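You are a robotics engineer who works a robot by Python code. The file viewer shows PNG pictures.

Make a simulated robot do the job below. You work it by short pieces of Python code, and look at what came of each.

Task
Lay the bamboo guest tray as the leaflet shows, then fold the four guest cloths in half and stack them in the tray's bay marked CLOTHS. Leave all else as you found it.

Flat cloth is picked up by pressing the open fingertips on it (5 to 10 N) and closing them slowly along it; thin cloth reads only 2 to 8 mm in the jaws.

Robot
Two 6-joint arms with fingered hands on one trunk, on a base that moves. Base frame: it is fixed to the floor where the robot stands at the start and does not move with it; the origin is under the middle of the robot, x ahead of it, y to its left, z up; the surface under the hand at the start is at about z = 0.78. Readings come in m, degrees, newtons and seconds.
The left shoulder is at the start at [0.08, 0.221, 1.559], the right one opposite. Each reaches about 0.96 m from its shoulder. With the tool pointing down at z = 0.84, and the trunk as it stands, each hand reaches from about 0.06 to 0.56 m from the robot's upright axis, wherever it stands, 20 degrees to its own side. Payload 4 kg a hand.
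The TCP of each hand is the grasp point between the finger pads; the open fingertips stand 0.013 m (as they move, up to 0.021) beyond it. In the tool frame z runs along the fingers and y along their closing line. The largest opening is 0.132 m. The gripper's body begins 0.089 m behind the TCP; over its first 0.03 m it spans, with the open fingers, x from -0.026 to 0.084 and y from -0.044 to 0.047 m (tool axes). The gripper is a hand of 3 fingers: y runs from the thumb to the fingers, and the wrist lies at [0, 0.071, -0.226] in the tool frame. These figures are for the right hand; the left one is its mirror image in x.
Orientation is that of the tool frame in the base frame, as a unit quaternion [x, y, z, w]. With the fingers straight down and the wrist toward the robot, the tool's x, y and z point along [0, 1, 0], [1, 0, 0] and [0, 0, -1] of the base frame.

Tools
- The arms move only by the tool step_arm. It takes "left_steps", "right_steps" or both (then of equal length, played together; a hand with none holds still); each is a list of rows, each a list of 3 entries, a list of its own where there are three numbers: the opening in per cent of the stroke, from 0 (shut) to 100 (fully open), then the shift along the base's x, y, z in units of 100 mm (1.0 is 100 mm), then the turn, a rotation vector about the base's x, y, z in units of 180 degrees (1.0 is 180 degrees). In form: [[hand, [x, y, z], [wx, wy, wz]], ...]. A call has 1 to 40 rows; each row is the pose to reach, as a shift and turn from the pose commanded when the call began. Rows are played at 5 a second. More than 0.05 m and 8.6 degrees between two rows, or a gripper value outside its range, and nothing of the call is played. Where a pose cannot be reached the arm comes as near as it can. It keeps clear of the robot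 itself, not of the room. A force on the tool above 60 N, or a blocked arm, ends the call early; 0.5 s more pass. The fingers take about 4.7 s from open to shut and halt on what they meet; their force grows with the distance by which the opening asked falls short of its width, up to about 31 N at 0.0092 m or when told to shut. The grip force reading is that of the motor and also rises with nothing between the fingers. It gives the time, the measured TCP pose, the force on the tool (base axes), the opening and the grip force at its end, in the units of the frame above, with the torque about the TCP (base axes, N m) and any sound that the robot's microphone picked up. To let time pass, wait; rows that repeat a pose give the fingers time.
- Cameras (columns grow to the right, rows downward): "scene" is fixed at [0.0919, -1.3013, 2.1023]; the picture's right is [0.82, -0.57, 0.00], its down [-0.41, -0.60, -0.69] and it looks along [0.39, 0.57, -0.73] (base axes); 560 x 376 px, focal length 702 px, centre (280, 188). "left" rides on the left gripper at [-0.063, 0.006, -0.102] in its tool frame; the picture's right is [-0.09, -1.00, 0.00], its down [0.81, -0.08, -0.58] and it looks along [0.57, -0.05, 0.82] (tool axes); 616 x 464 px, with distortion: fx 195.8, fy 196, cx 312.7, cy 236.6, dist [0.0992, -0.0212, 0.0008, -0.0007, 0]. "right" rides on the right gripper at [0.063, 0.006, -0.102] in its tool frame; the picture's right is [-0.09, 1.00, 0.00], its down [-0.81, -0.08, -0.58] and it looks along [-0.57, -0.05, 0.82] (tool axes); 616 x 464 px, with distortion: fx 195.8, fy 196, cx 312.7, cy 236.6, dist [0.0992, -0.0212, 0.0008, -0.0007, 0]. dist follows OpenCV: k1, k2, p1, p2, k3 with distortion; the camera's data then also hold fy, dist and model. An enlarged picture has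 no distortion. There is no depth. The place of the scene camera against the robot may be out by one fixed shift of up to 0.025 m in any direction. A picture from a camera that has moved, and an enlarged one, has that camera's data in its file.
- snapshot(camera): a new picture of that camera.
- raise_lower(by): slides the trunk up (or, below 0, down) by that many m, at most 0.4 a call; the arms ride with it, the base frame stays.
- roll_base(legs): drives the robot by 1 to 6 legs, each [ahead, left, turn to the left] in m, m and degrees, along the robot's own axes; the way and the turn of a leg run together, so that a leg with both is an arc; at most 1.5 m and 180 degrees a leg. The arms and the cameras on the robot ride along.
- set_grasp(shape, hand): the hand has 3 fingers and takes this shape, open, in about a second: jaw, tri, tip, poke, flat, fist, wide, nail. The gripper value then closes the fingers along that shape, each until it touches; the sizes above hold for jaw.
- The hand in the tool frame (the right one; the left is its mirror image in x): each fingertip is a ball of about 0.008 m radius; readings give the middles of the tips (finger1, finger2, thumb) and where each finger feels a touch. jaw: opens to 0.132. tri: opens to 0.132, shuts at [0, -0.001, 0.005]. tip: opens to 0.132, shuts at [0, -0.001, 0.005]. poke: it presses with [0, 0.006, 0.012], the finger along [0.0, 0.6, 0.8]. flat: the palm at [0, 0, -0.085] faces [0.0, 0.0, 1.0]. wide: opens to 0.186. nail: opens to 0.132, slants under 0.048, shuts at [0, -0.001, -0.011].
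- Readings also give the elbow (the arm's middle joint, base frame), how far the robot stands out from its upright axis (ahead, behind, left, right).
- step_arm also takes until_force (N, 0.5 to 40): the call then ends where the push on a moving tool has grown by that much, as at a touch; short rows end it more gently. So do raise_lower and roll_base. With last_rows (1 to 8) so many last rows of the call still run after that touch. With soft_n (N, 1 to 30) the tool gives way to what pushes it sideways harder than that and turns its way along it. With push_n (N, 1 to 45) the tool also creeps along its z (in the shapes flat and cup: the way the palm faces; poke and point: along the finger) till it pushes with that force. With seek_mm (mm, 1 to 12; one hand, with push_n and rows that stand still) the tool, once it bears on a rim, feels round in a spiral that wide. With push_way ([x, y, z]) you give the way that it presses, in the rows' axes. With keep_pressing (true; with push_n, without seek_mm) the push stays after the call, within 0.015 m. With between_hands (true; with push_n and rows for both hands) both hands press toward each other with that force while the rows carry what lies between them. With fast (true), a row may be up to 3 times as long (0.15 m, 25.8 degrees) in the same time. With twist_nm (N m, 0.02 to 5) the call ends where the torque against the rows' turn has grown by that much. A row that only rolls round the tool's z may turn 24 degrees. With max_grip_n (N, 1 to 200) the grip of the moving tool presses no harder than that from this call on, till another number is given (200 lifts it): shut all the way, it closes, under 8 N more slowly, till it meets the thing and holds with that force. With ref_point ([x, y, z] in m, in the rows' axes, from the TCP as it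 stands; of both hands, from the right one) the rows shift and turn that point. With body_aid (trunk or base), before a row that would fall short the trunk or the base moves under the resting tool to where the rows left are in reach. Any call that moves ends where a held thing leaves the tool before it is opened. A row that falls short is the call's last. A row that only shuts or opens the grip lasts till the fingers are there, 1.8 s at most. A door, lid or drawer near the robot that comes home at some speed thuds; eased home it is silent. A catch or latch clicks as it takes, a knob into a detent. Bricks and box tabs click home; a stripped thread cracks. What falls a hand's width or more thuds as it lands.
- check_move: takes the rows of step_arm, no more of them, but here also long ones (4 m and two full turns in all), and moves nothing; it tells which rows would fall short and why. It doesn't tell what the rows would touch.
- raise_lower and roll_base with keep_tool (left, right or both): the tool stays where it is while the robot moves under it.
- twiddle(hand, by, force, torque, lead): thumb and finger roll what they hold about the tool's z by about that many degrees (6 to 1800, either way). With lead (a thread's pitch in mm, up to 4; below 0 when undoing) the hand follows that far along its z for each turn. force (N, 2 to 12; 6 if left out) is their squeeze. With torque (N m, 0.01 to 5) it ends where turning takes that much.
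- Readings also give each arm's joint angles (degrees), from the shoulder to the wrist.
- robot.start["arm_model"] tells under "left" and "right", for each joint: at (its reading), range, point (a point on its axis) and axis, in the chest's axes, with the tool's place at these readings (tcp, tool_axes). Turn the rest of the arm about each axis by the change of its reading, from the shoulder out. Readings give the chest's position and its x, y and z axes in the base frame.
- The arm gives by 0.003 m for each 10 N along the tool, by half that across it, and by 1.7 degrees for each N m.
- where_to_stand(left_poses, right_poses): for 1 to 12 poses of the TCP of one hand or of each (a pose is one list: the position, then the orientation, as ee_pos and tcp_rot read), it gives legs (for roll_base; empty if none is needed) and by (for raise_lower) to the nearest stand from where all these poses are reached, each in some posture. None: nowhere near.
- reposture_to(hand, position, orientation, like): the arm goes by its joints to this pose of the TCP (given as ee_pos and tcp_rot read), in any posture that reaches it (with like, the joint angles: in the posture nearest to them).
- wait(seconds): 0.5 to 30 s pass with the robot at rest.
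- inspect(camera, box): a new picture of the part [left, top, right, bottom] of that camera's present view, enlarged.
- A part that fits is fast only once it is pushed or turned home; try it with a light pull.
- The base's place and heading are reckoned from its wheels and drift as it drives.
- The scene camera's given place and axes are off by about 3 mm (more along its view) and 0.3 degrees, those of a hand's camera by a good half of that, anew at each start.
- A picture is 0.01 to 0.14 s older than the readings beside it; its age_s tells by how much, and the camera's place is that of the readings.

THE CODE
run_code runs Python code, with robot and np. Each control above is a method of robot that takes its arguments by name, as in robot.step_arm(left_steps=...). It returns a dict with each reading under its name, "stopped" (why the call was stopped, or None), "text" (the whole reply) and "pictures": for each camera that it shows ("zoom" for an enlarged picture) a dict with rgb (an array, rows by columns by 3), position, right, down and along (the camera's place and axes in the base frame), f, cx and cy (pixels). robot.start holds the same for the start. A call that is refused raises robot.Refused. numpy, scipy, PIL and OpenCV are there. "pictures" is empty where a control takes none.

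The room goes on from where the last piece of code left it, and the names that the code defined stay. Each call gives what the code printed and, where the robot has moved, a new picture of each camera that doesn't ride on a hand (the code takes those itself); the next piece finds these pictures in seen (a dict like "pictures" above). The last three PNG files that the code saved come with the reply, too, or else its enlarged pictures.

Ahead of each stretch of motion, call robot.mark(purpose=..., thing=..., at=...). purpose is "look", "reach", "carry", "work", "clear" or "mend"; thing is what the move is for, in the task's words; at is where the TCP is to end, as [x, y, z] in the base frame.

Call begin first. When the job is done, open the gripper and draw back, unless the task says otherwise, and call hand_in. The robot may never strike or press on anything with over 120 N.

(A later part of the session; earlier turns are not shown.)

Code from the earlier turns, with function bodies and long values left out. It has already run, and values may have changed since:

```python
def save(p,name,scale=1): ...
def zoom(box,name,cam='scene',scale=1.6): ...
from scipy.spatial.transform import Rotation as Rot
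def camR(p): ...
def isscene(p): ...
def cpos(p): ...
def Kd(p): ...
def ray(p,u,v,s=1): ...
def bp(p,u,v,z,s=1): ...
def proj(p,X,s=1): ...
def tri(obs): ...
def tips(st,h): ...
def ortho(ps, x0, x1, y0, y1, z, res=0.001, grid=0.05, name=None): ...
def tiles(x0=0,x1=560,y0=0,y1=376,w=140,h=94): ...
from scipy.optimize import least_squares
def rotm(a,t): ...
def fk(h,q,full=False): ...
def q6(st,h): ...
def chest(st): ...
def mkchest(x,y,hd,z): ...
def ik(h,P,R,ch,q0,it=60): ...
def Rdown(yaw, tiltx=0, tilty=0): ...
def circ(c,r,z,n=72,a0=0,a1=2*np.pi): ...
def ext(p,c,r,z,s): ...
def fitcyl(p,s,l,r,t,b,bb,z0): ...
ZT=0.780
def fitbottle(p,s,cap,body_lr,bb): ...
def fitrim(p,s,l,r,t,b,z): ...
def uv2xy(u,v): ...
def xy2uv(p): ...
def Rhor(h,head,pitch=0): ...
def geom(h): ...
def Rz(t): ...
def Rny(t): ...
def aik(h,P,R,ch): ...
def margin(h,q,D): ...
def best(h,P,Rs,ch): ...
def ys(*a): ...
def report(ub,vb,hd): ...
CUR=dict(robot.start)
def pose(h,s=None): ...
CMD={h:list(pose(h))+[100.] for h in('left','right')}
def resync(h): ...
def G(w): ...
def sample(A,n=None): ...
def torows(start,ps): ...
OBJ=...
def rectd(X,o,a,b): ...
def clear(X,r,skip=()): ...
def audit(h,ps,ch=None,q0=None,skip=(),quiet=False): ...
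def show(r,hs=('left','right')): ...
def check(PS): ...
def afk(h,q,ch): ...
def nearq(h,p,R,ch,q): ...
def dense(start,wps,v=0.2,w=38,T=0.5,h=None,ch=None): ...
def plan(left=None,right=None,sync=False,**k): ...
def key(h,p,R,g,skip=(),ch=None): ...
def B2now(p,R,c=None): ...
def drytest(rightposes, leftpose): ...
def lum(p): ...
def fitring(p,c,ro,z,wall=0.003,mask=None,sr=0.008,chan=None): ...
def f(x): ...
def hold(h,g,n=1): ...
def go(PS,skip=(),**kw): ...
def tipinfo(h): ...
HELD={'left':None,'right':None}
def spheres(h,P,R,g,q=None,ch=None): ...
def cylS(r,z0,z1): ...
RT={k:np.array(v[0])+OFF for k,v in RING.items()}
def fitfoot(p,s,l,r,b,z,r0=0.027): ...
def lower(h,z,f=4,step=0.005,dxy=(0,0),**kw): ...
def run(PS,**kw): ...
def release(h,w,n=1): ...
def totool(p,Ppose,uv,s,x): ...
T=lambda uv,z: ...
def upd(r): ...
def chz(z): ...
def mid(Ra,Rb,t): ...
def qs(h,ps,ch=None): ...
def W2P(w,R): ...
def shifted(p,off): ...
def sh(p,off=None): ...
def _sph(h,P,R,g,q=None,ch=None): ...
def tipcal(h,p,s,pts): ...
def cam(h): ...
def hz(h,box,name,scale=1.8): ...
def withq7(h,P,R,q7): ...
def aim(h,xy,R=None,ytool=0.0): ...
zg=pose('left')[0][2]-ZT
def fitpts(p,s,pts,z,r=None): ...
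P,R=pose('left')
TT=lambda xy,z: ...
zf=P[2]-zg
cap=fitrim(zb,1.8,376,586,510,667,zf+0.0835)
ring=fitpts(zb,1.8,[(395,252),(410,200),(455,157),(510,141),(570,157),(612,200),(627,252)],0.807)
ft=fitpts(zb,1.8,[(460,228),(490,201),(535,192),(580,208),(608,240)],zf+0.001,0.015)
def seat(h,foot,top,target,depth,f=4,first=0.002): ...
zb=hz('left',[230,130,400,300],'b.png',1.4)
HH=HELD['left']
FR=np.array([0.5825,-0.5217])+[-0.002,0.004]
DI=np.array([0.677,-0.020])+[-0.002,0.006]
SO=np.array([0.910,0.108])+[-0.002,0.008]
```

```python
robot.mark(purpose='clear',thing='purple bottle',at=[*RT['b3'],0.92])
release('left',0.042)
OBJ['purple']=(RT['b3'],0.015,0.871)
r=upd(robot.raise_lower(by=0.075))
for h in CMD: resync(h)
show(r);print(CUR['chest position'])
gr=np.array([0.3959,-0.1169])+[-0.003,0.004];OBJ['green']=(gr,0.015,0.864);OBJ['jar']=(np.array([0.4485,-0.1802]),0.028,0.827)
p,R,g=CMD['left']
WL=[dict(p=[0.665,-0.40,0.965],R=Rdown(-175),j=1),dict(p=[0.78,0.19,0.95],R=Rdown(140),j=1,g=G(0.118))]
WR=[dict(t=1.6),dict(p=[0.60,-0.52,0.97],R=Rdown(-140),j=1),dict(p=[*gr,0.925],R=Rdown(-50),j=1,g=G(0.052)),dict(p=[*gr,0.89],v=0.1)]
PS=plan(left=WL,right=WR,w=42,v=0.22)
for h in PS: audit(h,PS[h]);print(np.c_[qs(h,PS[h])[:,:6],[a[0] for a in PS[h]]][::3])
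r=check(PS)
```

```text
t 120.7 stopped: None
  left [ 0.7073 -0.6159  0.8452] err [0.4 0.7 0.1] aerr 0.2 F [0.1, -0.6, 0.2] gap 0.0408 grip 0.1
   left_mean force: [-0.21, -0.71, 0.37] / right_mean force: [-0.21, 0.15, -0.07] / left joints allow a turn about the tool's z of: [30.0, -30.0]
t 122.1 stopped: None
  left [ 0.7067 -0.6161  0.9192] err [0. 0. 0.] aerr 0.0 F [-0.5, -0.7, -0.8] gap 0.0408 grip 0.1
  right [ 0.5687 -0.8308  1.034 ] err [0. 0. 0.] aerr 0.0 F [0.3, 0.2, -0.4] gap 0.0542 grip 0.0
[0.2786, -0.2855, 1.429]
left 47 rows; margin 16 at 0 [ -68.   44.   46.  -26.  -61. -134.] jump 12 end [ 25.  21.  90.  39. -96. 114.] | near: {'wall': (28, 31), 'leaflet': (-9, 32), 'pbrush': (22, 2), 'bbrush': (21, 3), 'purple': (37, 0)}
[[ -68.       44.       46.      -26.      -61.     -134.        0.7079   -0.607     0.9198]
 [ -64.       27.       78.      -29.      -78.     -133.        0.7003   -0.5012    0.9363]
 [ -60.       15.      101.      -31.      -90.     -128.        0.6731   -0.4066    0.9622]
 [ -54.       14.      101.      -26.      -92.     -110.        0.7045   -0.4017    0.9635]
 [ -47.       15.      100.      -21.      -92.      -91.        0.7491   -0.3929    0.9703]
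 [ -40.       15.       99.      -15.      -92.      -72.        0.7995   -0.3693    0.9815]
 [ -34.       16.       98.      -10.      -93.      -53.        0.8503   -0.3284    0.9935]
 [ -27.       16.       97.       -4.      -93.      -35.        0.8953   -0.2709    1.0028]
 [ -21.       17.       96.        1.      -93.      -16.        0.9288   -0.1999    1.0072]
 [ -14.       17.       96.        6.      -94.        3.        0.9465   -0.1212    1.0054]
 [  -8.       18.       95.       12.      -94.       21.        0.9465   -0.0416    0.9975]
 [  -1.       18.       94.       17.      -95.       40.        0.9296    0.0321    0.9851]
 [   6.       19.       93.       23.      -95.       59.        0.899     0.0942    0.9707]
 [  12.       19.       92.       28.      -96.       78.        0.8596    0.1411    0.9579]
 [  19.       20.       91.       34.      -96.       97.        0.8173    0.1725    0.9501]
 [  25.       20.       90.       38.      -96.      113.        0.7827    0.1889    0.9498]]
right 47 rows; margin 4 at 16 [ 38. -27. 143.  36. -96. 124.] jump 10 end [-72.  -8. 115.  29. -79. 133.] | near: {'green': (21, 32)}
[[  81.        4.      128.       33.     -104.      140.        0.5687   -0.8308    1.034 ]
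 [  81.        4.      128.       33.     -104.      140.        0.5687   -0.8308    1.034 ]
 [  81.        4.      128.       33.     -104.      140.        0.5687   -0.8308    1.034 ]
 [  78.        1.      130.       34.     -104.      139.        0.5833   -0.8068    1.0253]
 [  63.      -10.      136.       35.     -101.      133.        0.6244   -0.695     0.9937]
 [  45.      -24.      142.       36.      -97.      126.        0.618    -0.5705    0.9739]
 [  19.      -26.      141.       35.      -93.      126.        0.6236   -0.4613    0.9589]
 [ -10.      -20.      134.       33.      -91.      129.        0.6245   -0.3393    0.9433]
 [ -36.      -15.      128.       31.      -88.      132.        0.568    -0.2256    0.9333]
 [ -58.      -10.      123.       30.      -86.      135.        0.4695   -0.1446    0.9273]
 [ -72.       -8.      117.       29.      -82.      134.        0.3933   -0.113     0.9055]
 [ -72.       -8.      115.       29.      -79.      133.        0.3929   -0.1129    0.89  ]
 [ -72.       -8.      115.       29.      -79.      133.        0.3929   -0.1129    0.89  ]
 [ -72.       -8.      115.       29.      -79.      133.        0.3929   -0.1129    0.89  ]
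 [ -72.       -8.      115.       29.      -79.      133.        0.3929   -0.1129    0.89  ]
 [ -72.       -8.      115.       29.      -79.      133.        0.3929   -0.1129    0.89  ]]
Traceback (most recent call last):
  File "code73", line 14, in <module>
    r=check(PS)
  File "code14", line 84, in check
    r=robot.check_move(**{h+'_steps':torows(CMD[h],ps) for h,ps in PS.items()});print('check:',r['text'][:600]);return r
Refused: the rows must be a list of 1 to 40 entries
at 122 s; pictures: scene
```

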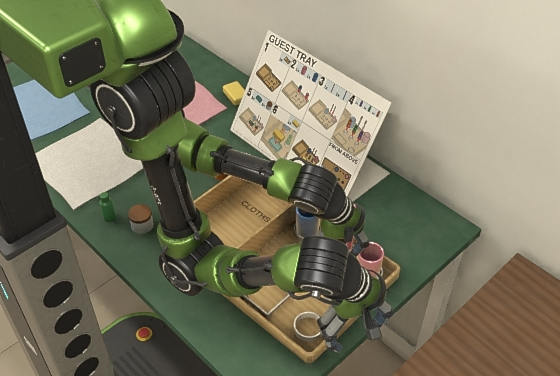

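```python
def check(PS):
    n=len(next(iter(PS.values())));k=int(np.ceil(n/40));idx=sorted(set(list(range(k-1,n,k))+[n-1]))[-40:]
    r=robot.check_move(**{h+'_steps':torows(CMD[h],[ps[i] for i in idx]) for h,ps in PS.items()});print('check:',r['text'].split('\n')[0][:400] if 'every row' in r['text'] else r['text'][:700]);return r
def go(PS,skip=(),minc=None,**kw):
    for h in PS:
        q,m,C=audit(h,PS[h],skip=skip)
        if minc is not None and (m<3 or min(v[0] for v in C.values())<minc): raise SystemExit('audit failed')
    if 'every row' not in check(PS)['text']: raise SystemExit('check failed')
    return run(PS,**kw)
Pp,Rp=afk('left',[32,14,98,0,-85,-15],chest(CUR));print(Pp)
WL=[dict(p=[0.66,-0.40,0.965],R=Rdown(-175),j=1),dict(p=[0.70,-0.02,0.965],R=Rdown(-100,0),j=1,g=G(0.08)),dict(p=Pp,R=Rp,j=1,g=G(0.118))]
WR=[dict(t=1.6),dict(p=[0.655,-0.56,0.96],R=Rdown(-140),j=1),dict(p=[*gr,0.925],R=Rdown(-50),j=1,g=G(0.052)),dict(p=[*gr,0.89],v=0.1)]
PS=plan(left=WL,right=WR,w=42,v=0.22)
for h in PS: audit(h,PS[h]);print(np.c_[qs(h,PS[h])[:,:6],[a[0] for a in PS[h]]][::3])
r=check(PS)
```

```text
[0.805  0.3552 1.0144]
left 33 rows; margin 7 at 15 [ -15.    3.  115.  -41. -108. -110.] jump 12 end [ 32.  14.  98.  -0. -85. -15.] | near: {'pbrush': (24, 2), 'bbrush': (24, 3), 'purple': (37, 0)}
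[[ -68.       44.       46.      -26.      -62.     -134.        0.7076   -0.6066    0.9198]
 [ -64.       26.       79.      -30.      -79.     -132.        0.6963   -0.4978    0.9369]
 [ -59.       13.      103.      -33.      -92.     -130.        0.6745   -0.3807    0.9631]
 [ -45.        9.      108.      -36.      -98.     -124.        0.7155   -0.2588    0.963 ]
 [ -30.        6.      112.      -40.     -104.     -118.        0.7242   -0.1306    0.9632]
 [ -15.        3.      115.      -41.     -108.     -110.        0.7111   -0.0232    0.9633]
 [  -5.        5.      112.      -33.     -104.      -91.        0.7598    0.0254    0.9592]
 [   4.        7.      109.      -25.      -99.      -72.        0.8034    0.0849    0.9653]
 [  13.        9.      105.      -17.      -95.      -54.        0.8292    0.1592    0.9789]
 [  22.       11.      102.       -9.      -90.      -37.        0.833     0.2436    0.9954]
 [  30.       13.       99.       -2.      -86.      -20.        0.8139    0.3306    1.0106]]
right 33 rows; margin 11 at 0 [  81.    4.  128.   33. -104.  140.] jump 9 end [-72.  -8. 115.  29. -79. 133.] | near: {'green': (21, 32)}
[[  81.        4.      128.       33.     -104.      140.        0.5687   -0.8308    1.034 ]
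 [  81.        4.      128.       33.     -104.      140.        0.5687   -0.8308    1.034 ]
 [  81.        4.      128.       33.     -104.      140.        0.5687   -0.8308    1.034 ]
 [  77.        1.      129.       34.     -104.      138.        0.5907   -0.8034    1.0237]
 [  59.       -8.      132.       36.     -101.      131.        0.6464   -0.6931    0.9899]
 [  40.      -17.      135.       37.      -99.      124.        0.6606   -0.5685    0.9627]
 [  13.      -16.      132.       35.      -95.      126.        0.6821   -0.4424    0.9505]
 [ -12.      -13.      128.       33.      -92.      129.        0.658    -0.3155    0.9418]
 [ -35.      -11.      125.       32.      -89.      132.        0.5847   -0.2088    0.9346]
 [ -58.       -8.      122.       30.      -86.      134.        0.4762   -0.1377    0.9286]
 [ -72.       -8.      117.       29.      -82.      134.        0.3934   -0.113     0.9061]]
check: left hand would fall short: row 27 (row 27: joint 6 at its end (1 is at the shoulder); short by 0.021 m and 236.0 degrees; another posture of the arm reaches the last pose; with body_aid the robot looks for a place from which the rows are in reach)
left fingertips at the last pose, as now bent (base frame): [[0.826, 0.35, 1.038], [0.815, 0.371, 1.041], [0.796, 0.354, 0.987]]
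right fingertips at the last pose, as now bent (base frame): [[0.425, -0.131, 0.886], [0.406, -0.146, 0.886], [0.37, -0.084, 0.887]]
at 122 s; pictures: scene
```

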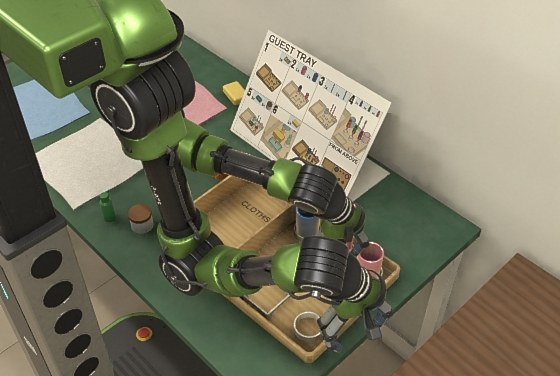

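```python
def torows(start,ps):
    rows=[];prev=np.zeros(3)
    for p,R,g in ps:
        rv=Rot.from_matrix(R@start[1].T).as_rotvec();n=np.linalg.norm(rv)
        if n>1e-6:
            alt=rv*(1-2*np.pi/n)
            if np.linalg.norm(alt-prev)<np.linalg.norm(rv-prev): rv=alt
        prev=rv;rows.append([round(g,2),[float(x) for x in (p-start[0])*10],[float(x) for x in rv/np.pi]])
    return rows
PS=plan(left=WL,right=WR,w=39,v=0.22)
rr=np.array([r_[2] for r_ in torows(CMD['left'],PS['left'])]);print(np.linalg.norm(np.diff(rr,axis=0),axis=1).max()*180)
robot.mark(purpose='reach',thing='green bottle',at=[*gr,0.838])
go(PS,minc=0.015)
zb=hz('right',[230,120,400,300],'b.png',1.5)
za=zoom([250,185,400,345],'a.png',scale=1.8)
save(cam('left'),'l.png',1.5)
```

```text
8.995048160836294
left 35 rows; margin 7 at 15 [ -18.    3.  115.  -42. -108. -113.] jump 12 end [ 32.  14.  98.  -0. -85. -15.] | near: {'pbrush': (24, 2), 'bbrush': (23, 3), 'purple': (37, 0)}
right 35 rows; margin 11 at 0 [  81.    4.  128.   33. -104.  140.] jump 9 end [-72.  -8. 115.  29. -79. 133.] | near: {'green': (21, 33)}
check: every row is in reach
t 130.2 stopped: None
  left [0.8058 0.3551 1.0151] err [ 0.9 -0.   0.7] aerr 0.3 F [2.6, 4.1, 0.4] gap 0.12 grip 0.1
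  right [ 0.393  -0.1113  0.8909] err [0.1 1.6 0.9] aerr 0.3 F [0.0, 0.0, 0.1] gap 0.0528 grip 0.0
   left joints allow a turn about the tool's z of: [100.0, -190.0] / right joints allow a turn about the tool's z of: [30.0, -60.0]
at 130 s; pictures: scene, b.png, a.png, l.png
```

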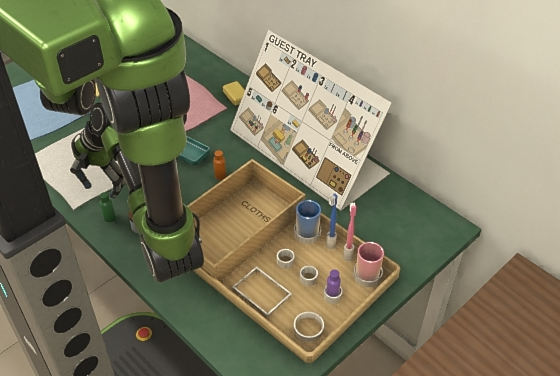

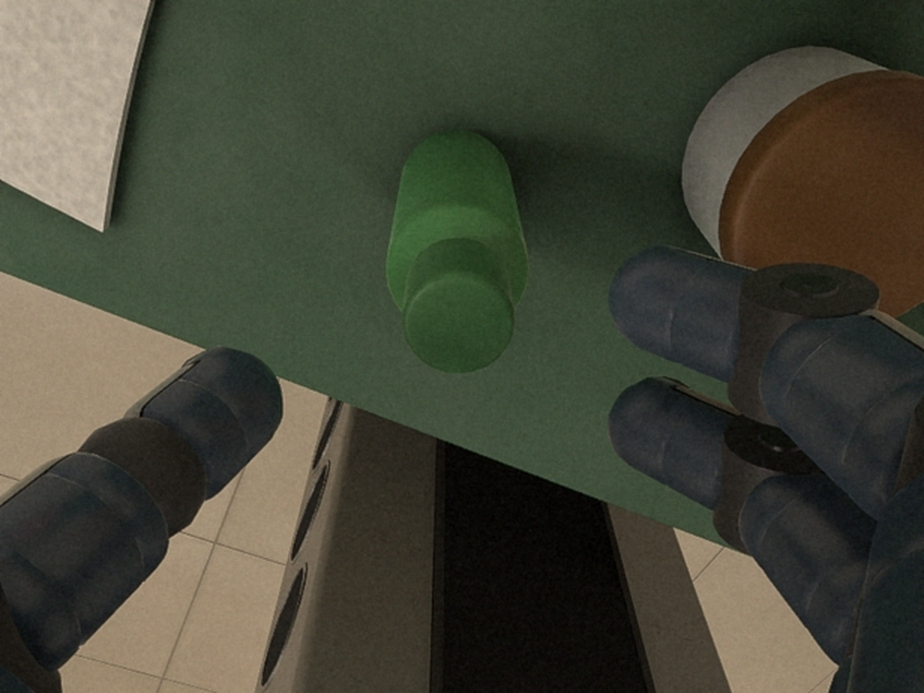

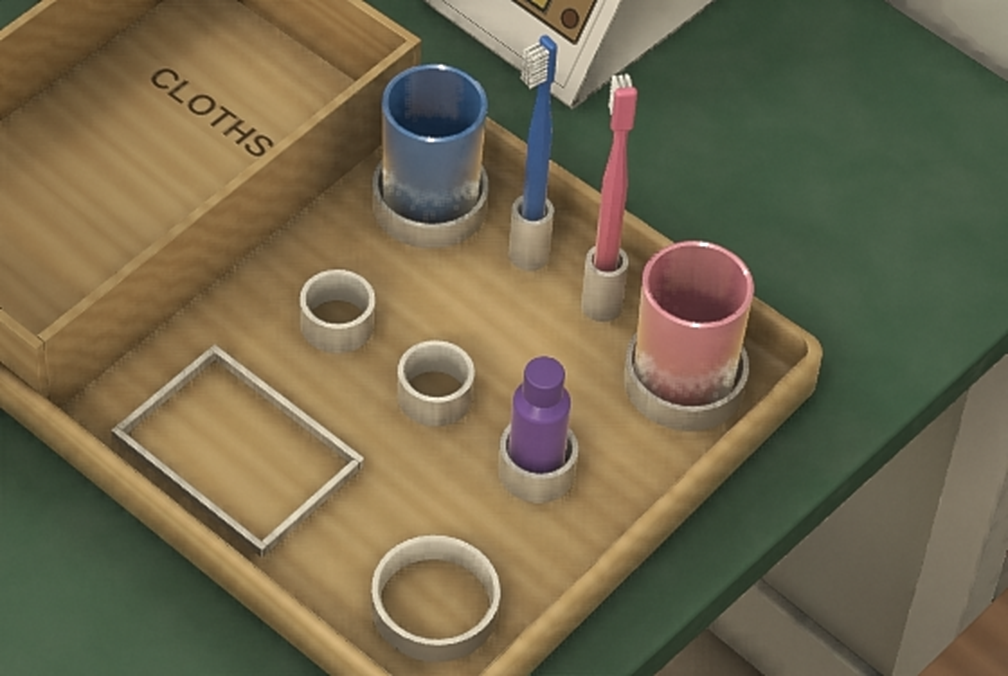

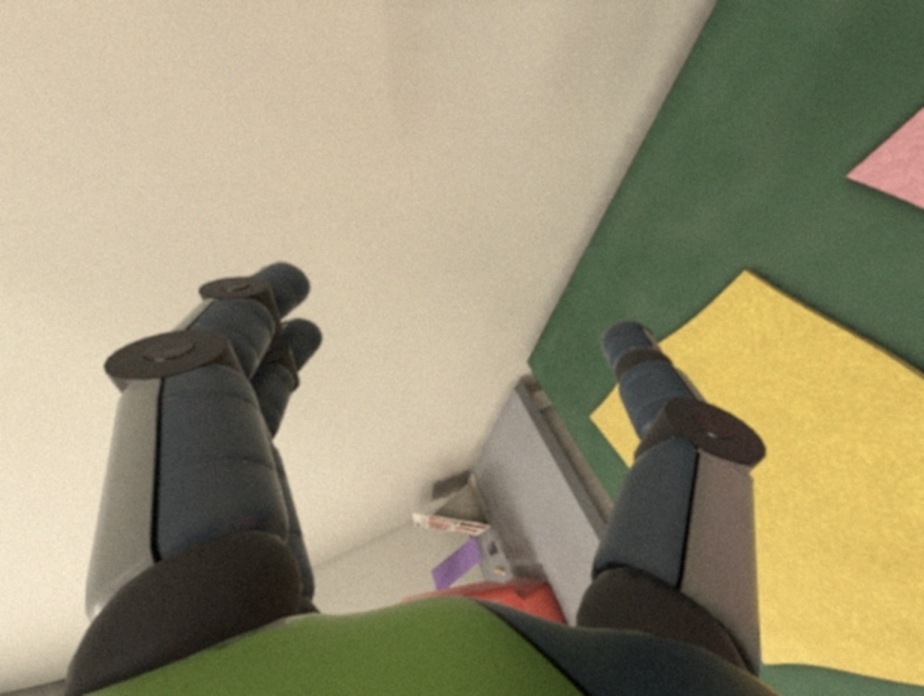

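```python
c=fitrim(zb,1.5,405,515,275,373,0.8635);print(c)
xy=aim('right',c[0],ytool=0.001);assert np.linalg.norm(xy-CMD['right'][0][:2])<0.008
go(plan(right=[dict(p=[*xy,0.837],v=0.1,g=G(0.046))],T=0.4))
run({'right':hold('right',0,2)},max_grip_n=10)
assert 0.018<CUR['right_finger_gap']<0.032
zg=pose('right')[0][2]-ZT;print(zg)
HELD['right']=dict(w=0.025,s=cylS(0.015,-0.025,zg));OBJ.pop('green')
Rb=Rdown(-155);tg=RT['b2']-Rb[:2,1]*0.001+[0.0,0.0]
PS=plan(right=[dict(p=[*xy,0.915],v=0.15),dict(p=[0.60,-0.27,0.94],R=Rdown(-100)),dict(p=[0.67,-0.47,0.935],R=Rdown(-143)),dict(p=[*tg,0.915],R=Rb),dict(p=[*tg,0.874],v=0.09)],v=0.22)
robot.mark(purpose='carry',thing='green bottle',at=[*tg,0.844])
go(PS,skip=('table',),minc=0.012)
zb=hz('right',[230,130,400,300],'b.png',1.8)
za=zoom([282,235,338,295],'a.png',scale=2)
```

```text
(array([ 0.3936, -0.1149,  0.0101]), np.float64(0.5069730901245748))
right 5 rows; margin 32 at 0 [-71.  -9. 115.  29. -79. 132.] jump 3 end [-71. -10. 108.  31. -71. 128.] | near: {'green': (6, 4), 'jar': (19, 4)}
check: every row is in reach
t 131.7 stopped: None
  right [ 0.3929 -0.1138  0.8382] err [0.  1.9 1.2] aerr 0.3 F [0.0, 0.4, 0.2] gap 0.046 grip 0.0
   right joints allow a turn about the tool's z of: [30.0, -70.0]
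t 133.4 stopped: None
  right [ 0.3927 -0.114   0.8379] err [-0.2  1.7  0.9] aerr 0.3 F [0.0, 0.5, 0.0] gap 0.0236 grip 7.7
   left_mean force: [2.47, 4.11, 0.32] / right_mean force: [0.03, 0.43, 0.01] / right_touch: [[0.008, 0.0154, 0.005], [-0.0082, 0.0147, 0.0045], [-0.0001, -0.0137, 0.0036]] / right joints allow a turn about the tool's z of: [30.0, -70.0]
0.05789999999999995
right 22 rows; margin 11 at 13 [ -1. -24. 136.  27. -82. 139.] jump 8 end [ 31. -19. 122.  29. -74. 133.] | near: {'bay': (21, 8), 'jar': (28, 0), 'bbrush': (40, 18), 'purple': (36, 21)}
check: every row is in reach
t 138.3 stopped: None
  right [ 0.6916 -0.5442  0.8751] err [0.2 1.  1.1] aerr 0.1 F [0.0, 0.2, -0.3] gap 0.0226 grip 9.8
   right_touch: [[0.0084, 0.015, 0.0046], [-0.0073, 0.0143, 0.0053], [-0.0002, -0.0126, 0.0034]] / right joints allow a turn about the tool's z of: [30.0, -60.0]
at 138 s; pictures: scene, b.png, a.png
```

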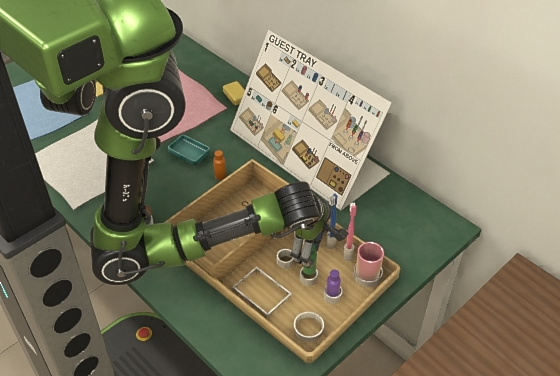

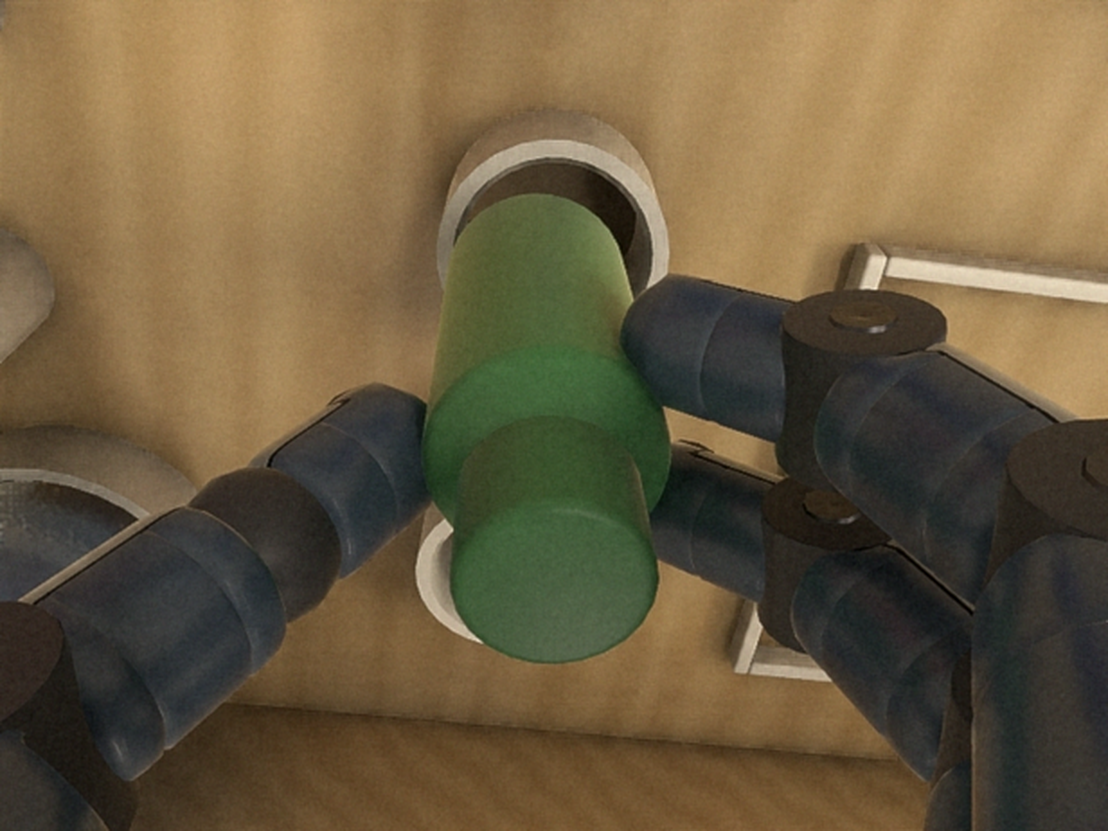

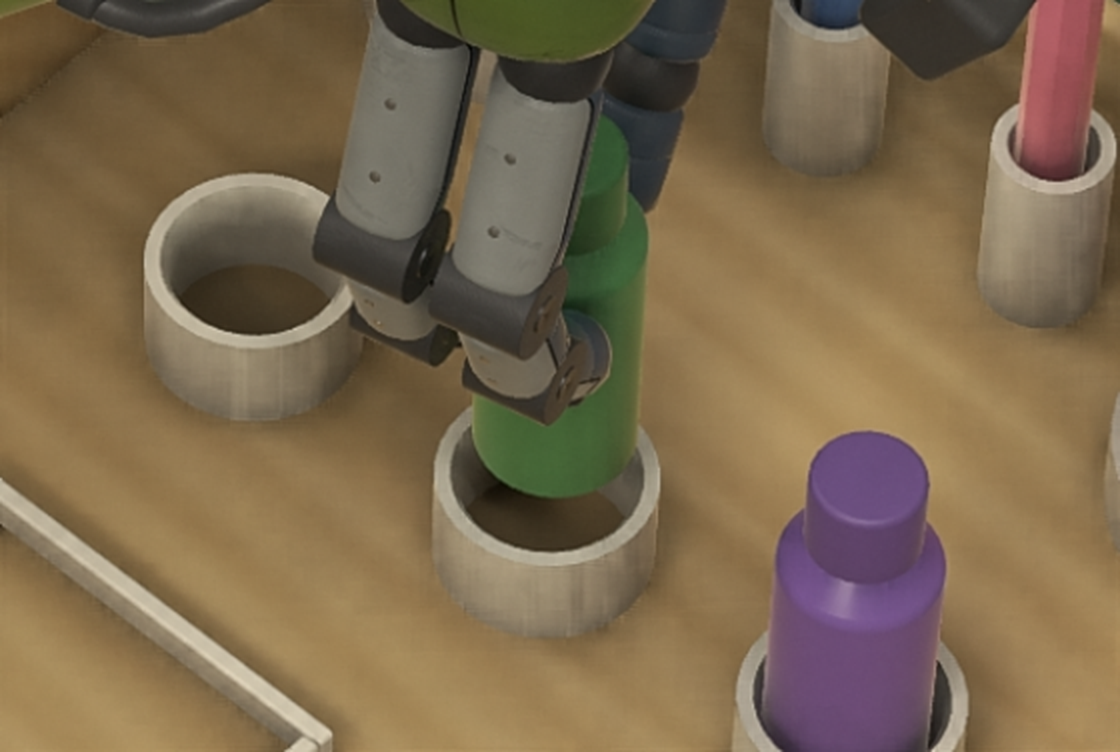

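```python
P,R=pose('right');zf=P[2]-zg
cap=fitrim(zb,1.8,451,659,506,663,zf+0.0835);ct=TT(cap[0],zf+0.0835)
ring=fitpts(zb,1.8,[(437,250),(450,195),(495,153),(552,139),(610,155),(652,195),(668,250)],0.807)
ft=fitpts(zb,1.8,[(460,236),(490,206),(540,194),(588,209),(614,240)],zf+0.001,0.0145);fo=TT(ft[0],zf)
print(ct,fo,TT(ring[0],0.807),ring,(ring[0]-ft[0])*1000)
a=fitfoot(za,2,472,638,498,zf+0.001,0.015);b=fitfoot(za,2,433,660,566,0.807,0.02);print('scene',(b-a)[:2]*1000)
r=seat('right',fo,ct,ring[0],0.035)
```

```text
[ 0.0001  0.0023 -0.0256] [ 0.0008 -0.0001  0.0579] [-0.      0.0024  0.0681] (array([ 0.6895, -0.5451]), np.float64(0.020738393323018574), np.float64(0.00023823851936815785)) [-2.6731 -0.2976]
scene [-1.7326 -0.3255]
t 140.6 stopped: stopped in row 8 (right hand): the force on the tool changed by as much as was asked; the commanded pose now lies on the row's line, as far along as the tool got
  right [ 0.6915 -0.5439  0.8452] err [1.  1.3 0. ] aerr 0.3 F [-0.5, 0.3, 0.7] gap 0.023 grip 10.2
   right_touch: [[0.0079, 0.0139, 0.0046], [-0.0083, 0.0132, 0.0053], [0.0005, -0.0133, 0.0039]] / right joints allow a turn about the tool's z of: [30.0, -60.0] / stopped in row 8 (right hand): the force on the tool changed by as much as was asked; the commanded pose now lies on the row's line, as far along as the tool got
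foot z 0.7873
at 141 s; pictures: scene
```

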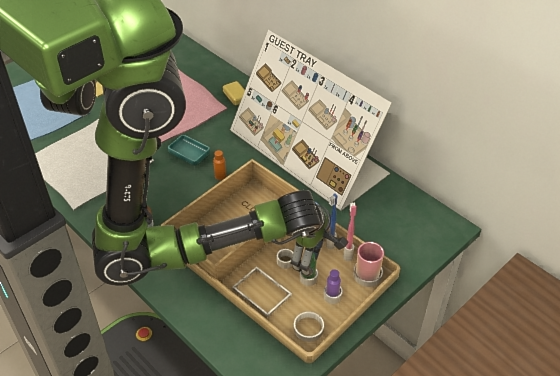

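```python
HH=HELD['right'];HELD['right']=None
og=np.array([0.6985,-0.1482])+[-0.0015,0.0055];OBJ['orange']=(og,0.015,0.864)
for y in(-115,-90,-45,-35,-25,-15):
    print(y,end=' ');key('right',[*og,0.839],Rdown(y),G(0.044),ch=chest(CUR),skip=('orange',))
    print('   up',end=' ');key('right',[*og,0.93],Rdown(y),G(0.044),ch=chest(CUR),skip=('orange',))
OBJ['green']=(RT['b2'],0.015,0.871)
for y in(-120,-135,-150,-160):
    print(y,end=' ');key('right',[*RT['b1'],0.846],Rdown(y),G(0.042),ch=chest(CUR))
HELD['right']=HH
```

```text
-115 right 1 rows; margin 15 at 0 [-35.   1.  96.  15. -60. 157.] jump 0 end [-35.   1.  96.  15. -60. 157.] | near: {'bay': (19, 0)}
   up right 1 rows; margin 11 at 0 [-35.   4. 109.  13. -75. 161.] jump 0 end [-35.   4. 109.  13. -75. 161.] | near: {}
-90 right 1 rows; margin 44 at 0 [-32.   4.  93.  31. -71. 128.] jump 0 end [-32.   4.  93.  31. -71. 128.] | near: {'bay': (16, 0)}
   up right 1 rows; margin 31 at 0 [-32.   6. 106.  29. -84. 136.] jump 0 end [-32.   6. 106.  29. -84. 136.] | near: {}
-45 right 1 rows; margin 17 at 0 [-29.  12.  83.  40. -98.  89.] jump 0 end [-29.  12.  83.  40. -98.  89.] | near: {'bay': (18, 0)}
   up right 1 rows; margin 6 at 0 [ -29.   14.   96.   42. -109.   99.] jump 0 end [ -29.   14.   96.   42. -109.   99.] | near: {}
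-35 right 1 rows; margin 12 at 0 [ -30.   14.   80.   40. -103.   81.] jump 0 end [ -30.   14.   80.   40. -103.   81.] | near: {'bay': (21, 0)}
   up right 1 rows; margin 1 at 0 [ -30.   15.   94.   43. -114.   91.] jump 0 end [ -30.   15.   94.   43. -114.   91.] | near: {}
-25 right 1 rows; margin 6 at 0 [ -30.   16.   78.   38. -109.   73.] jump 0 end [ -30.   16.   78.   38. -109.   73.] | near: {'bay': (25, 0)}
   up right 1 rows; margin -5 at 0 [ -30.   17.   91.   42. -120.   83.] jump 0 end [ -30.   17.   91.   42. -120.   83.] | near: {}
-15 right 1 rows; margin 1 at 0 [ -31.   18.   75.   35. -114.   64.] jump 0 end [ -31.   18.   75.   35. -114.   64.] | near: {'bay': (30, 0)}
   up right 1 rows; margin -10 at 0 [ -31.   19.   89.   41. -125.   75.] jump 0 end [ -31.   19.   89.   41. -125.   75.] | near: {}
-120 right 1 rows; margin 30 at 0 [ 22. -20. 117.  38. -84. 109.] jump 0 end [ 22. -20. 117.  38. -84. 109.] | near: {'bay': (31, 0), 'bluecup': (30, 0), 'bbrush': (37, 0), 'green': (13, 0)}
-135 right 1 rows; margin 28 at 0 [ 20. -22. 119.  33. -74. 122.] jump 0 end [ 20. -22. 119.  33. -74. 122.] | near: {'bay': (39, 0), 'bluecup': (20, 0), 'green': (23, 0)}
-150 right 1 rows; margin 26 at 0 [ 16. -24. 121.  25. -64. 139.] jump 0 end [ 16. -24. 121.  25. -64. 139.] | near: {'bluecup': (15, 0), 'green': (34, 0)}
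-160 right 1 rows; margin 20 at 0 [ 14. -25. 121.  18. -59. 152.] jump 0 end [ 14. -25. 121.  18. -59. 152.] | near: {'bluecup': (15, 0), 'green': (40, 0)}
at 141 s; pictures: none, as the robot has not moved
```

```python
p,R,g=CMD['right']
robot.mark(purpose='clear',thing='green bottle',at=[p[0],p[1],0.91])
release('right',0.04)
robot.mark(purpose='reach',thing='orange bottle',at=[*og,0.838])
PS=plan(right=[dict(p=[p[0],p[1],0.905],v=0.15),dict(p=[0.675,-0.42,0.925],R=Rdown(-135),g=G(0.05)),dict(p=[*og,0.915],R=Rdown(-92)),dict(p=[*og,0.89],v=0.1)],v=0.22)
go(PS,minc=0.002)
zb=hz('right',[230,120,400,300],'b.png',1.5)
R5=cam('right');save(R5,'r.png',1.5)
```

```text
t 141.8 stopped: None
  right [ 0.6912 -0.5438  0.8451] err [ 0.7  1.4 -0.1] aerr 0.3 F [-0.3, 0.1, -0.2] gap 0.0394 grip 0.0
   left_mean force: [2.58, 4.33, 0.3] / right_mean force: [-0.37, -0.08, 0.11] / right joints allow a turn about the tool's z of: [30.0, -60.0]
right 16 rows; margin 16 at 5 [ 11. -21. 131.  26. -80. 140.] jump 8 end [-32.   4. 101.  28. -77. 134.] | near: {'bay': (40, 15), 'orange': (20, 15), 'bbrush': (35, 2), 'purple': (37, 0), 'green': (5, 0)}
check: every row is in reach
t 145.3 stopped: None
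  right [ 0.6967 -0.1407  0.8899] err [-0.3  2.  -0.1] aerr 0.2 F [0.0, -0.2, -0.1] gap 0.0488 grip 0.1
   right joints allow a turn about the tool's z of: [30.0, -60.0]
at 145 s; pictures: scene, b.png, r.png
```

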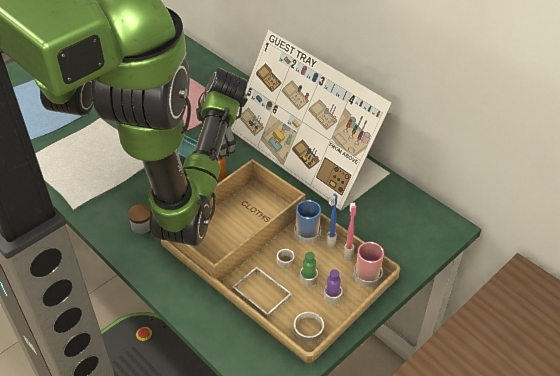

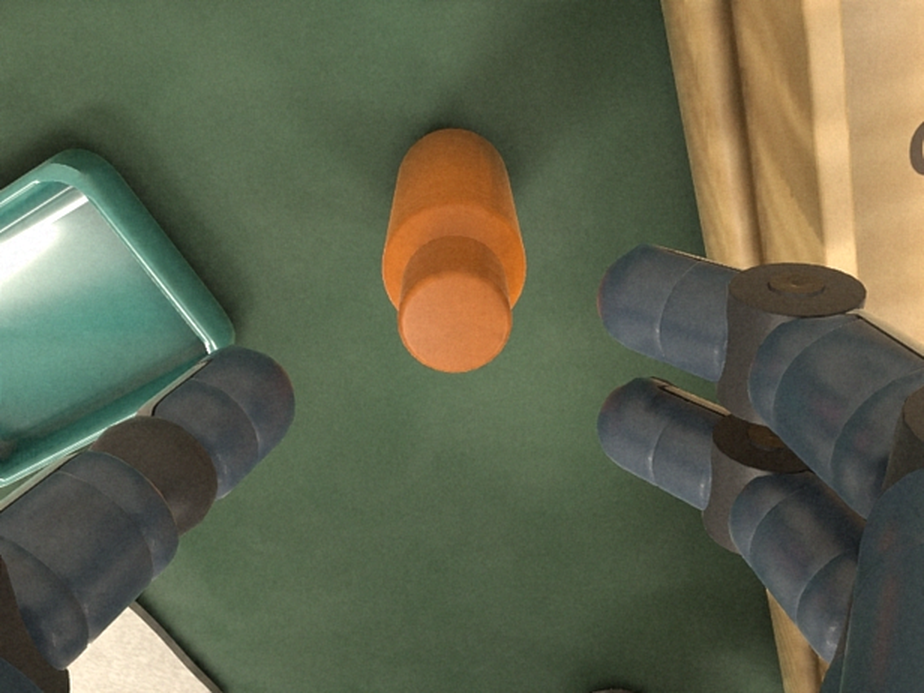

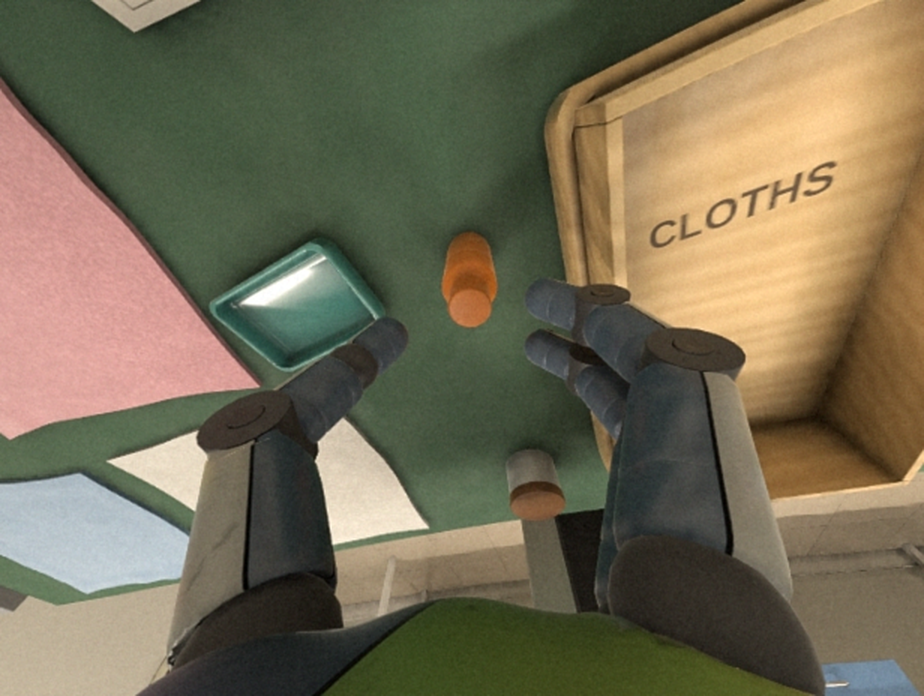

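```python
zdish=hz('right',[130,145,270,260],'c.png',1.6)
c=fitrim(zb,1.5,398,512,271,373,0.8635);print(c)
xy=aim('right',c[0],ytool=0.001);assert np.linalg.norm(xy-CMD['right'][0][:2])<0.008
go(plan(right=[dict(p=[*xy,0.838],v=0.1,g=G(0.044))],T=0.4))
run({'right':hold('right',0,2)},max_grip_n=10)
assert 0.018<CUR['right_finger_gap']<0.032
zg=pose('right')[0][2]-ZT;print(zg)
HELD['right']=dict(w=0.025,s=cylS(0.015,-0.025,zg));OBJ.pop('orange')
Rb=Rdown(-140);tg=RT['b1']+[-0.0015,-0.001]
PS=plan(right=[dict(p=[*xy,0.94],v=0.16),dict(p=[*(tg+[0,0.02]),0.94],R=Rb),dict(p=[*tg,0.915]),dict(p=[*tg,0.874],v=0.09)],v=0.22)
robot.mark(purpose='carry',thing='orange bottle',at=[*tg,0.844])
go(PS,skip=('table',),minc=0.012)
zb=hz('right',[230,130,400,300],'b.png',1.8)
za=zoom([257,218,313,278],'a.png',scale=1.5)
```

```text
(array([ 0.6962, -0.1429,  0.0104]), np.float64(0.4825885757166475))
right 5 rows; margin 38 at 0 [-32.   4. 101.  29. -77. 134.] jump 3 end [-32.   3.  94.  30. -70. 130.] | near: {'bay': (14, 4), 'orange': (6, 4)}
check: every row is in reach
t 146.8 stopped: None
  right [ 0.6968 -0.1427  0.8378] err [ 0.3  1.2 -0.2] aerr 0.2 F [0.3, -0.2, -0.1] gap 0.044 grip 0.0
   right joints allow a turn about the tool's z of: [30.0, -80.0]
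t 148.4 stopped: None
  right [ 0.697  -0.1427  0.8375] err [ 0.5  1.2 -0.5] aerr 0.2 F [0.1, -0.3, 0.7] gap 0.0216 grip 6.7
   left_mean force: [2.56, 4.34, 0.29] / right_mean force: [0.34, -0.06, 0.25] / right_touch: [[0.007, 0.0142, 0.0059], [-0.0083, 0.013, 0.0048], [-0.0003, -0.0134, 0.0042]] / right joints allow a turn about the tool's z of: [30.0, -80.0]
0.057499999999999996
right 16 rows; margin 14 at 10 [  8. -20. 133.  26. -82. 141.] jump 8 end [ 19. -23. 124.  30. -75. 129.] | near: {'bay': (22, 0), 'bluecup': (36, 15), 'green': (30, 15)}
check: right hand would fall short: row 13, 14, 15, 16 (row 13: the arm would meet the robot's body; short by 0.003 m and 0.0 degrees; the last pose is in reach with the trunk moved by -0.05 m; with body_aid the robot looks for a place from which the rows are in reach)
right fingertips at the last pose, as now bent (base frame): [[0.667, -0.496, 0.868], [0.651, -0.478, 0.869], [0.689, -0.462, 0.87]]
Traceback (most recent call last):
  File "code80", line 13, in <module>
    go(PS,skip=('table',),minc=0.012)
    ~~^^^^^^^^^^^^^^^^^^^^^^^^^^^^^^^
  File "code74", line 9, in go
    if 'every row' not in check(PS)['text']: raise SystemExit('check failed')
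                                             ^^^^^^^^^^^^^^^^^^^^^^^^^^^^^^^^
SystemExit: check failed
at 148 s; pictures: scene, c.png
```

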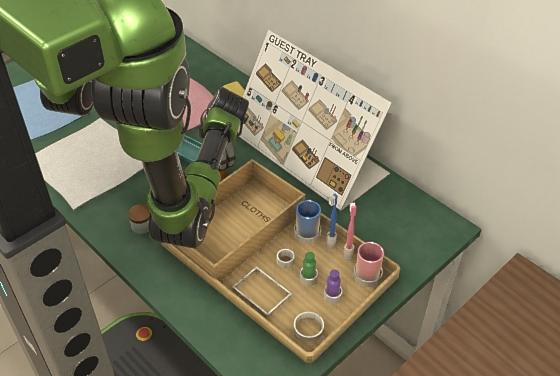

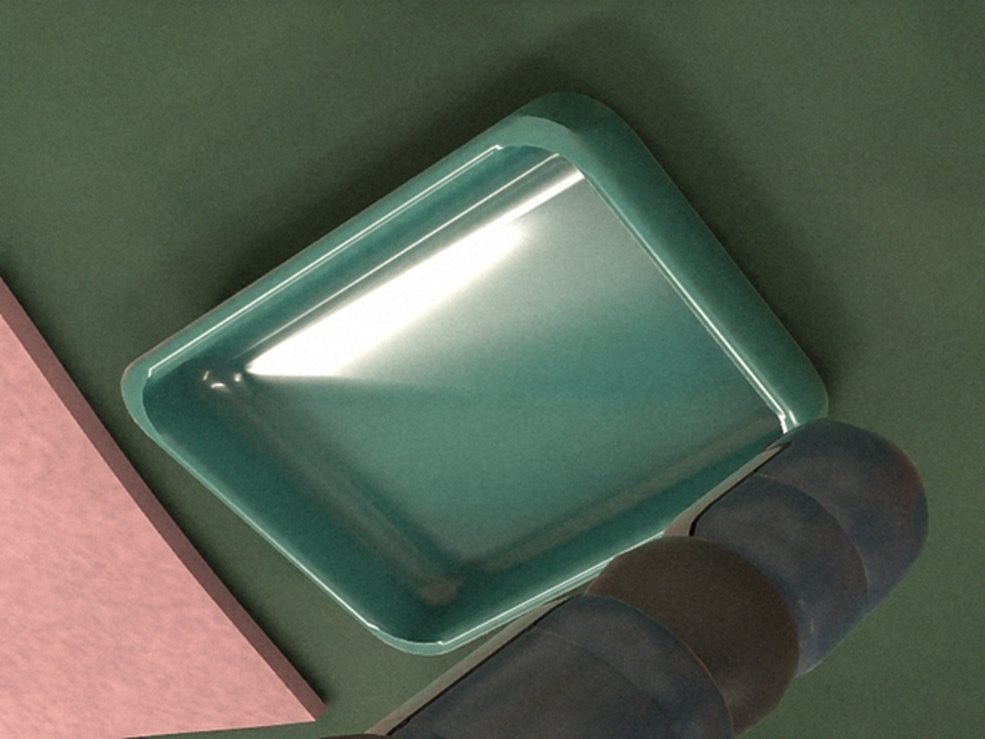

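```python
Rb=Rdown(-124)
PS=plan(right=[dict(p=[*xy,0.94],v=0.16),dict(p=[*(tg+[0,0.02]),0.94],R=Rb),dict(p=[*tg,0.915]),dict(p=[*tg,0.874],v=0.09)],v=0.22)
go(PS,skip=('table',),minc=0.012)
zb=hz('right',[230,130,400,300],'b.png',1.8)
za=zoom([257,218,313,278],'a.png',scale=2)
```

```text
right 16 rows; margin 15 at 10 [ 11. -18. 132.  34. -91. 127.] jump 9 end [ 22. -20. 122.  37. -86. 115.] | near: {'bay': (22, 0), 'green': (23, 15)}
check: every row is in reach
t 152.1 stopped: None
  right [ 0.6736 -0.4751  0.874 ] err [0.1 1.2 0. ] aerr 0.3 F [0.3, 0.3, -0.2] gap 0.0216 grip 9.6
   right_touch: [[0.0078, 0.0142, 0.0063], [-0.0078, 0.0139, 0.005], [0.0004, -0.0135, 0.0046]] / right joints allow a turn about the tool's z of: [10.0, -40.0]
at 152 s; pictures: scene, b.png, a.png
```

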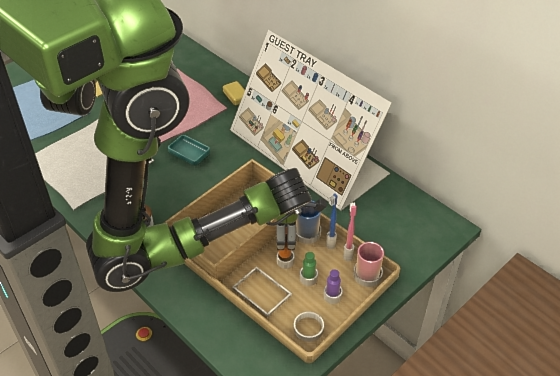

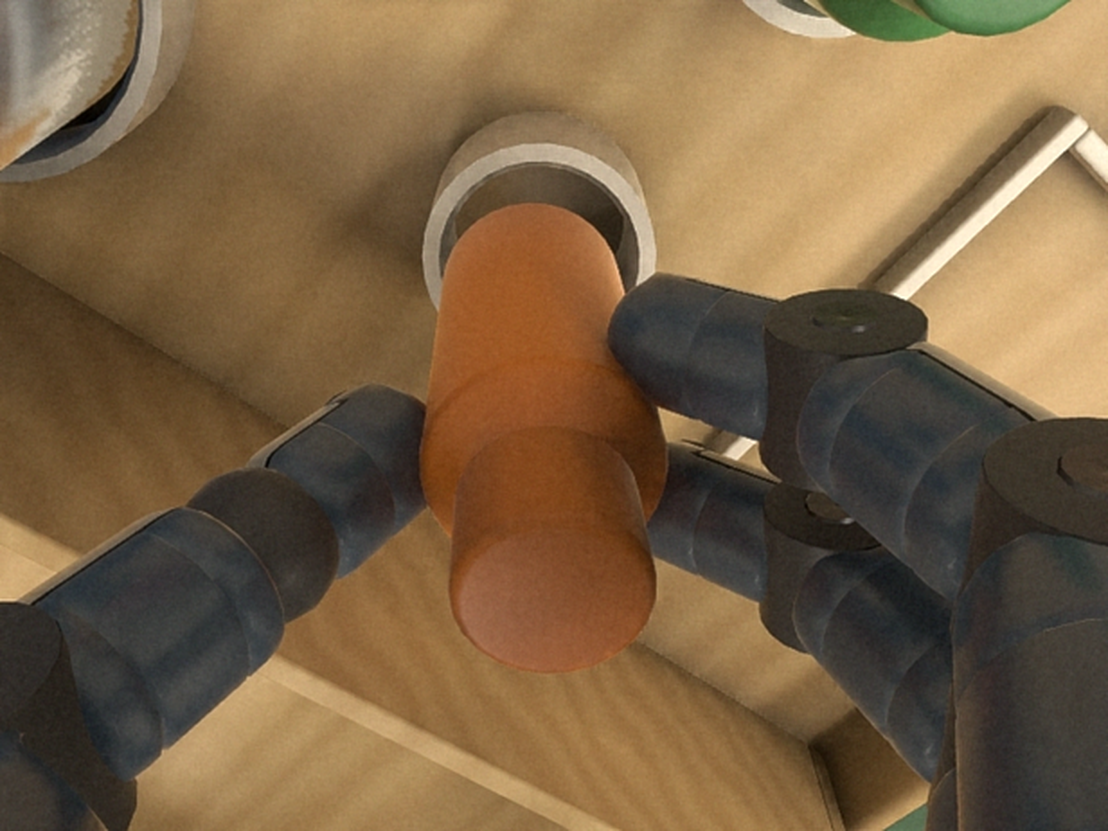

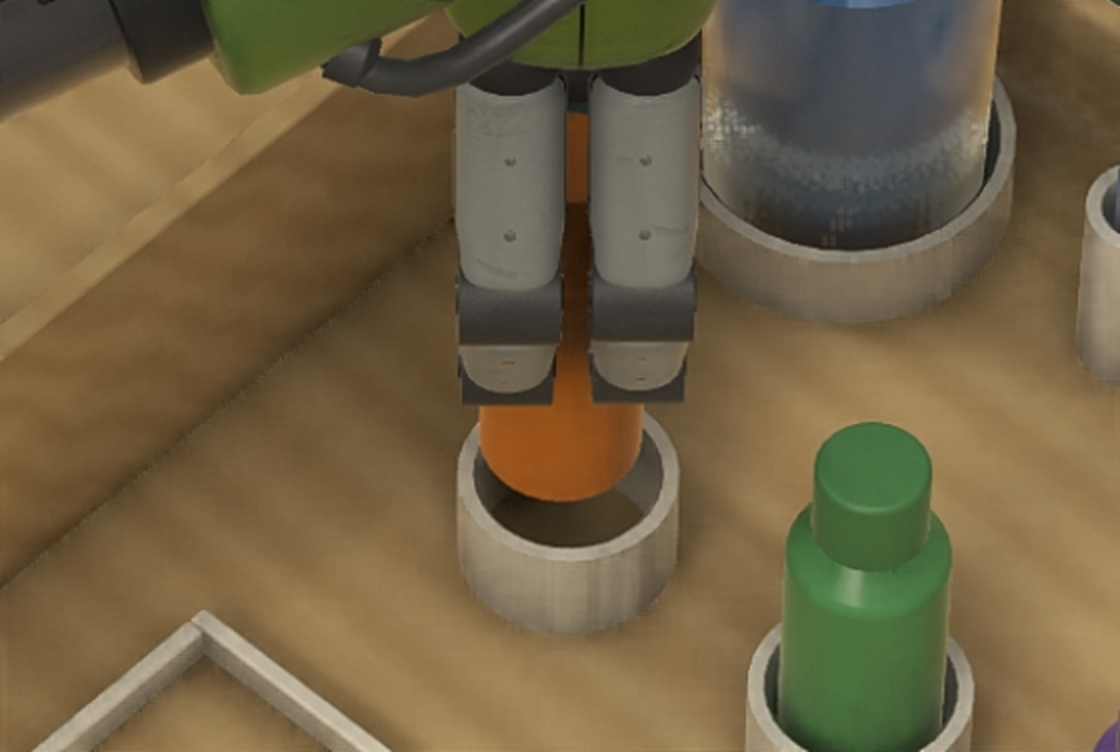

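```python
P,R=pose('right');zf=P[2]-zg
cap=fitrim(zb,1.8,449,656,526,673,zf+0.0835);ct=TT(cap[0],zf+0.0835)
ring=fitpts(zb,1.8,[(422,255),(435,200),(480,158),(538,143),(597,158),(640,200),(656,252)],0.807)
ft=fitpts(zb,1.8,[(455,243),(485,214),(532,203),(580,218),(606,248)],zf+0.001,0.0145);fo=TT(ft[0],zf)
print(ct,fo,TT(ring[0],0.807),ring,(ring[0]-ft[0])*1000)
a=fitfoot(za,2,479,643,502,zf+0.001,0.015);b=fitfoot(za,2,457,680,562,0.807,0.02);print('scene',(b-a)[:2]*1000)
r=seat('right',fo,ct,ring[0],0.034)
HH=HELD['right'];HELD['right']=None;jr=OBJ['jar'][0]
for y in(-50,-30,-15):
    print(y,end=' ');key('right',[*jr,0.812],Rdown(y),G(0.076),ch=chest(CUR),skip=('jar','table'))
for y in(-135,-150,-165,-180):
    print(y,end=' ');key('right',[*RT['jar'],0.82],Rdown(y),G(0.07),ch=chest(CUR),skip=('table',))
HELD['right']=HH
```

```text
[-0.0015  0.0022 -0.026 ] [-0.0004 -0.0009  0.0575] [-0.0003  0.0005  0.067 ] (array([ 0.6729, -0.475 ]), np.float64(0.02092919014951322), np.float64(0.00021127174053649916)) [-0.779  -1.2443]
scene [ 1.0611 -1.0096]
t 154.3 stopped: stopped in row 8 (right hand): the force on the tool changed by as much as was asked; the commanded pose now lies on the row's line, as far along as the tool got
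  right [ 0.6756 -0.4746  0.845 ] err [1.2 1.2 0. ] aerr 0.3 F [-0.2, -0.1, 0.4] gap 0.0222 grip 9.8
   right_touch: [[0.0085, 0.0133, 0.005], [-0.0081, 0.0145, 0.0054], [0.0002, -0.0124, 0.0043]] / right joints allow a turn about the tool's z of: [40.0, -50.0] / stopped in row 8 (right hand): the force on the tool changed by as much as was asked; the commanded pose now lies on the row's line, as far along as the tool got
foot z 0.7875
-50 right 1 rows; margin 37 at 0 [-58. -17. 110.  36. -75. 113.] jump 0 end [-58. -17. 110.  36. -75. 113.] | near: {'bay': (22, 0)}
-30 right 1 rows; margin 26 at 0 [-56. -13. 107.  40. -89.  97.] jump 0 end [-56. -13. 107.  40. -89.  97.] | near: {'bay': (30, 0)}
-15 right 1 rows; margin 17 at 0 [-56. -11. 104.  40. -98.  85.] jump 0 end [-56. -11. 104.  40. -98.  85.] | near: {'bay': (40, 0)}
-135 right 1 rows; margin 17 at 0 [ 62. -16. 110.  40. -98.  87.] jump 0 end [ 62. -16. 110.  40. -98.  87.] | near: {'purple': (26, 0)}
-150 right 1 rows; margin 27 at 0 [ 62. -19. 112.  40. -88.  98.] jump 0 end [ 62. -19. 112.  40. -88.  98.] | near: {'purple': (18, 0)}
-165 right 1 rows; margin 33 at 0 [ 61. -22. 114.  37. -77. 111.] jump 0 end [ 61. -22. 114.  37. -77. 111.] | near: {'purple': (17, 0)}
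-180 right 1 rows; margin 31 at 0 [ 58. -24. 116.  32. -66. 125.] jump 0 end [ 58. -24. 116.  32. -66. 125.] | near: {'purple': (25, 0)}
at 154 s; pictures: scene
```

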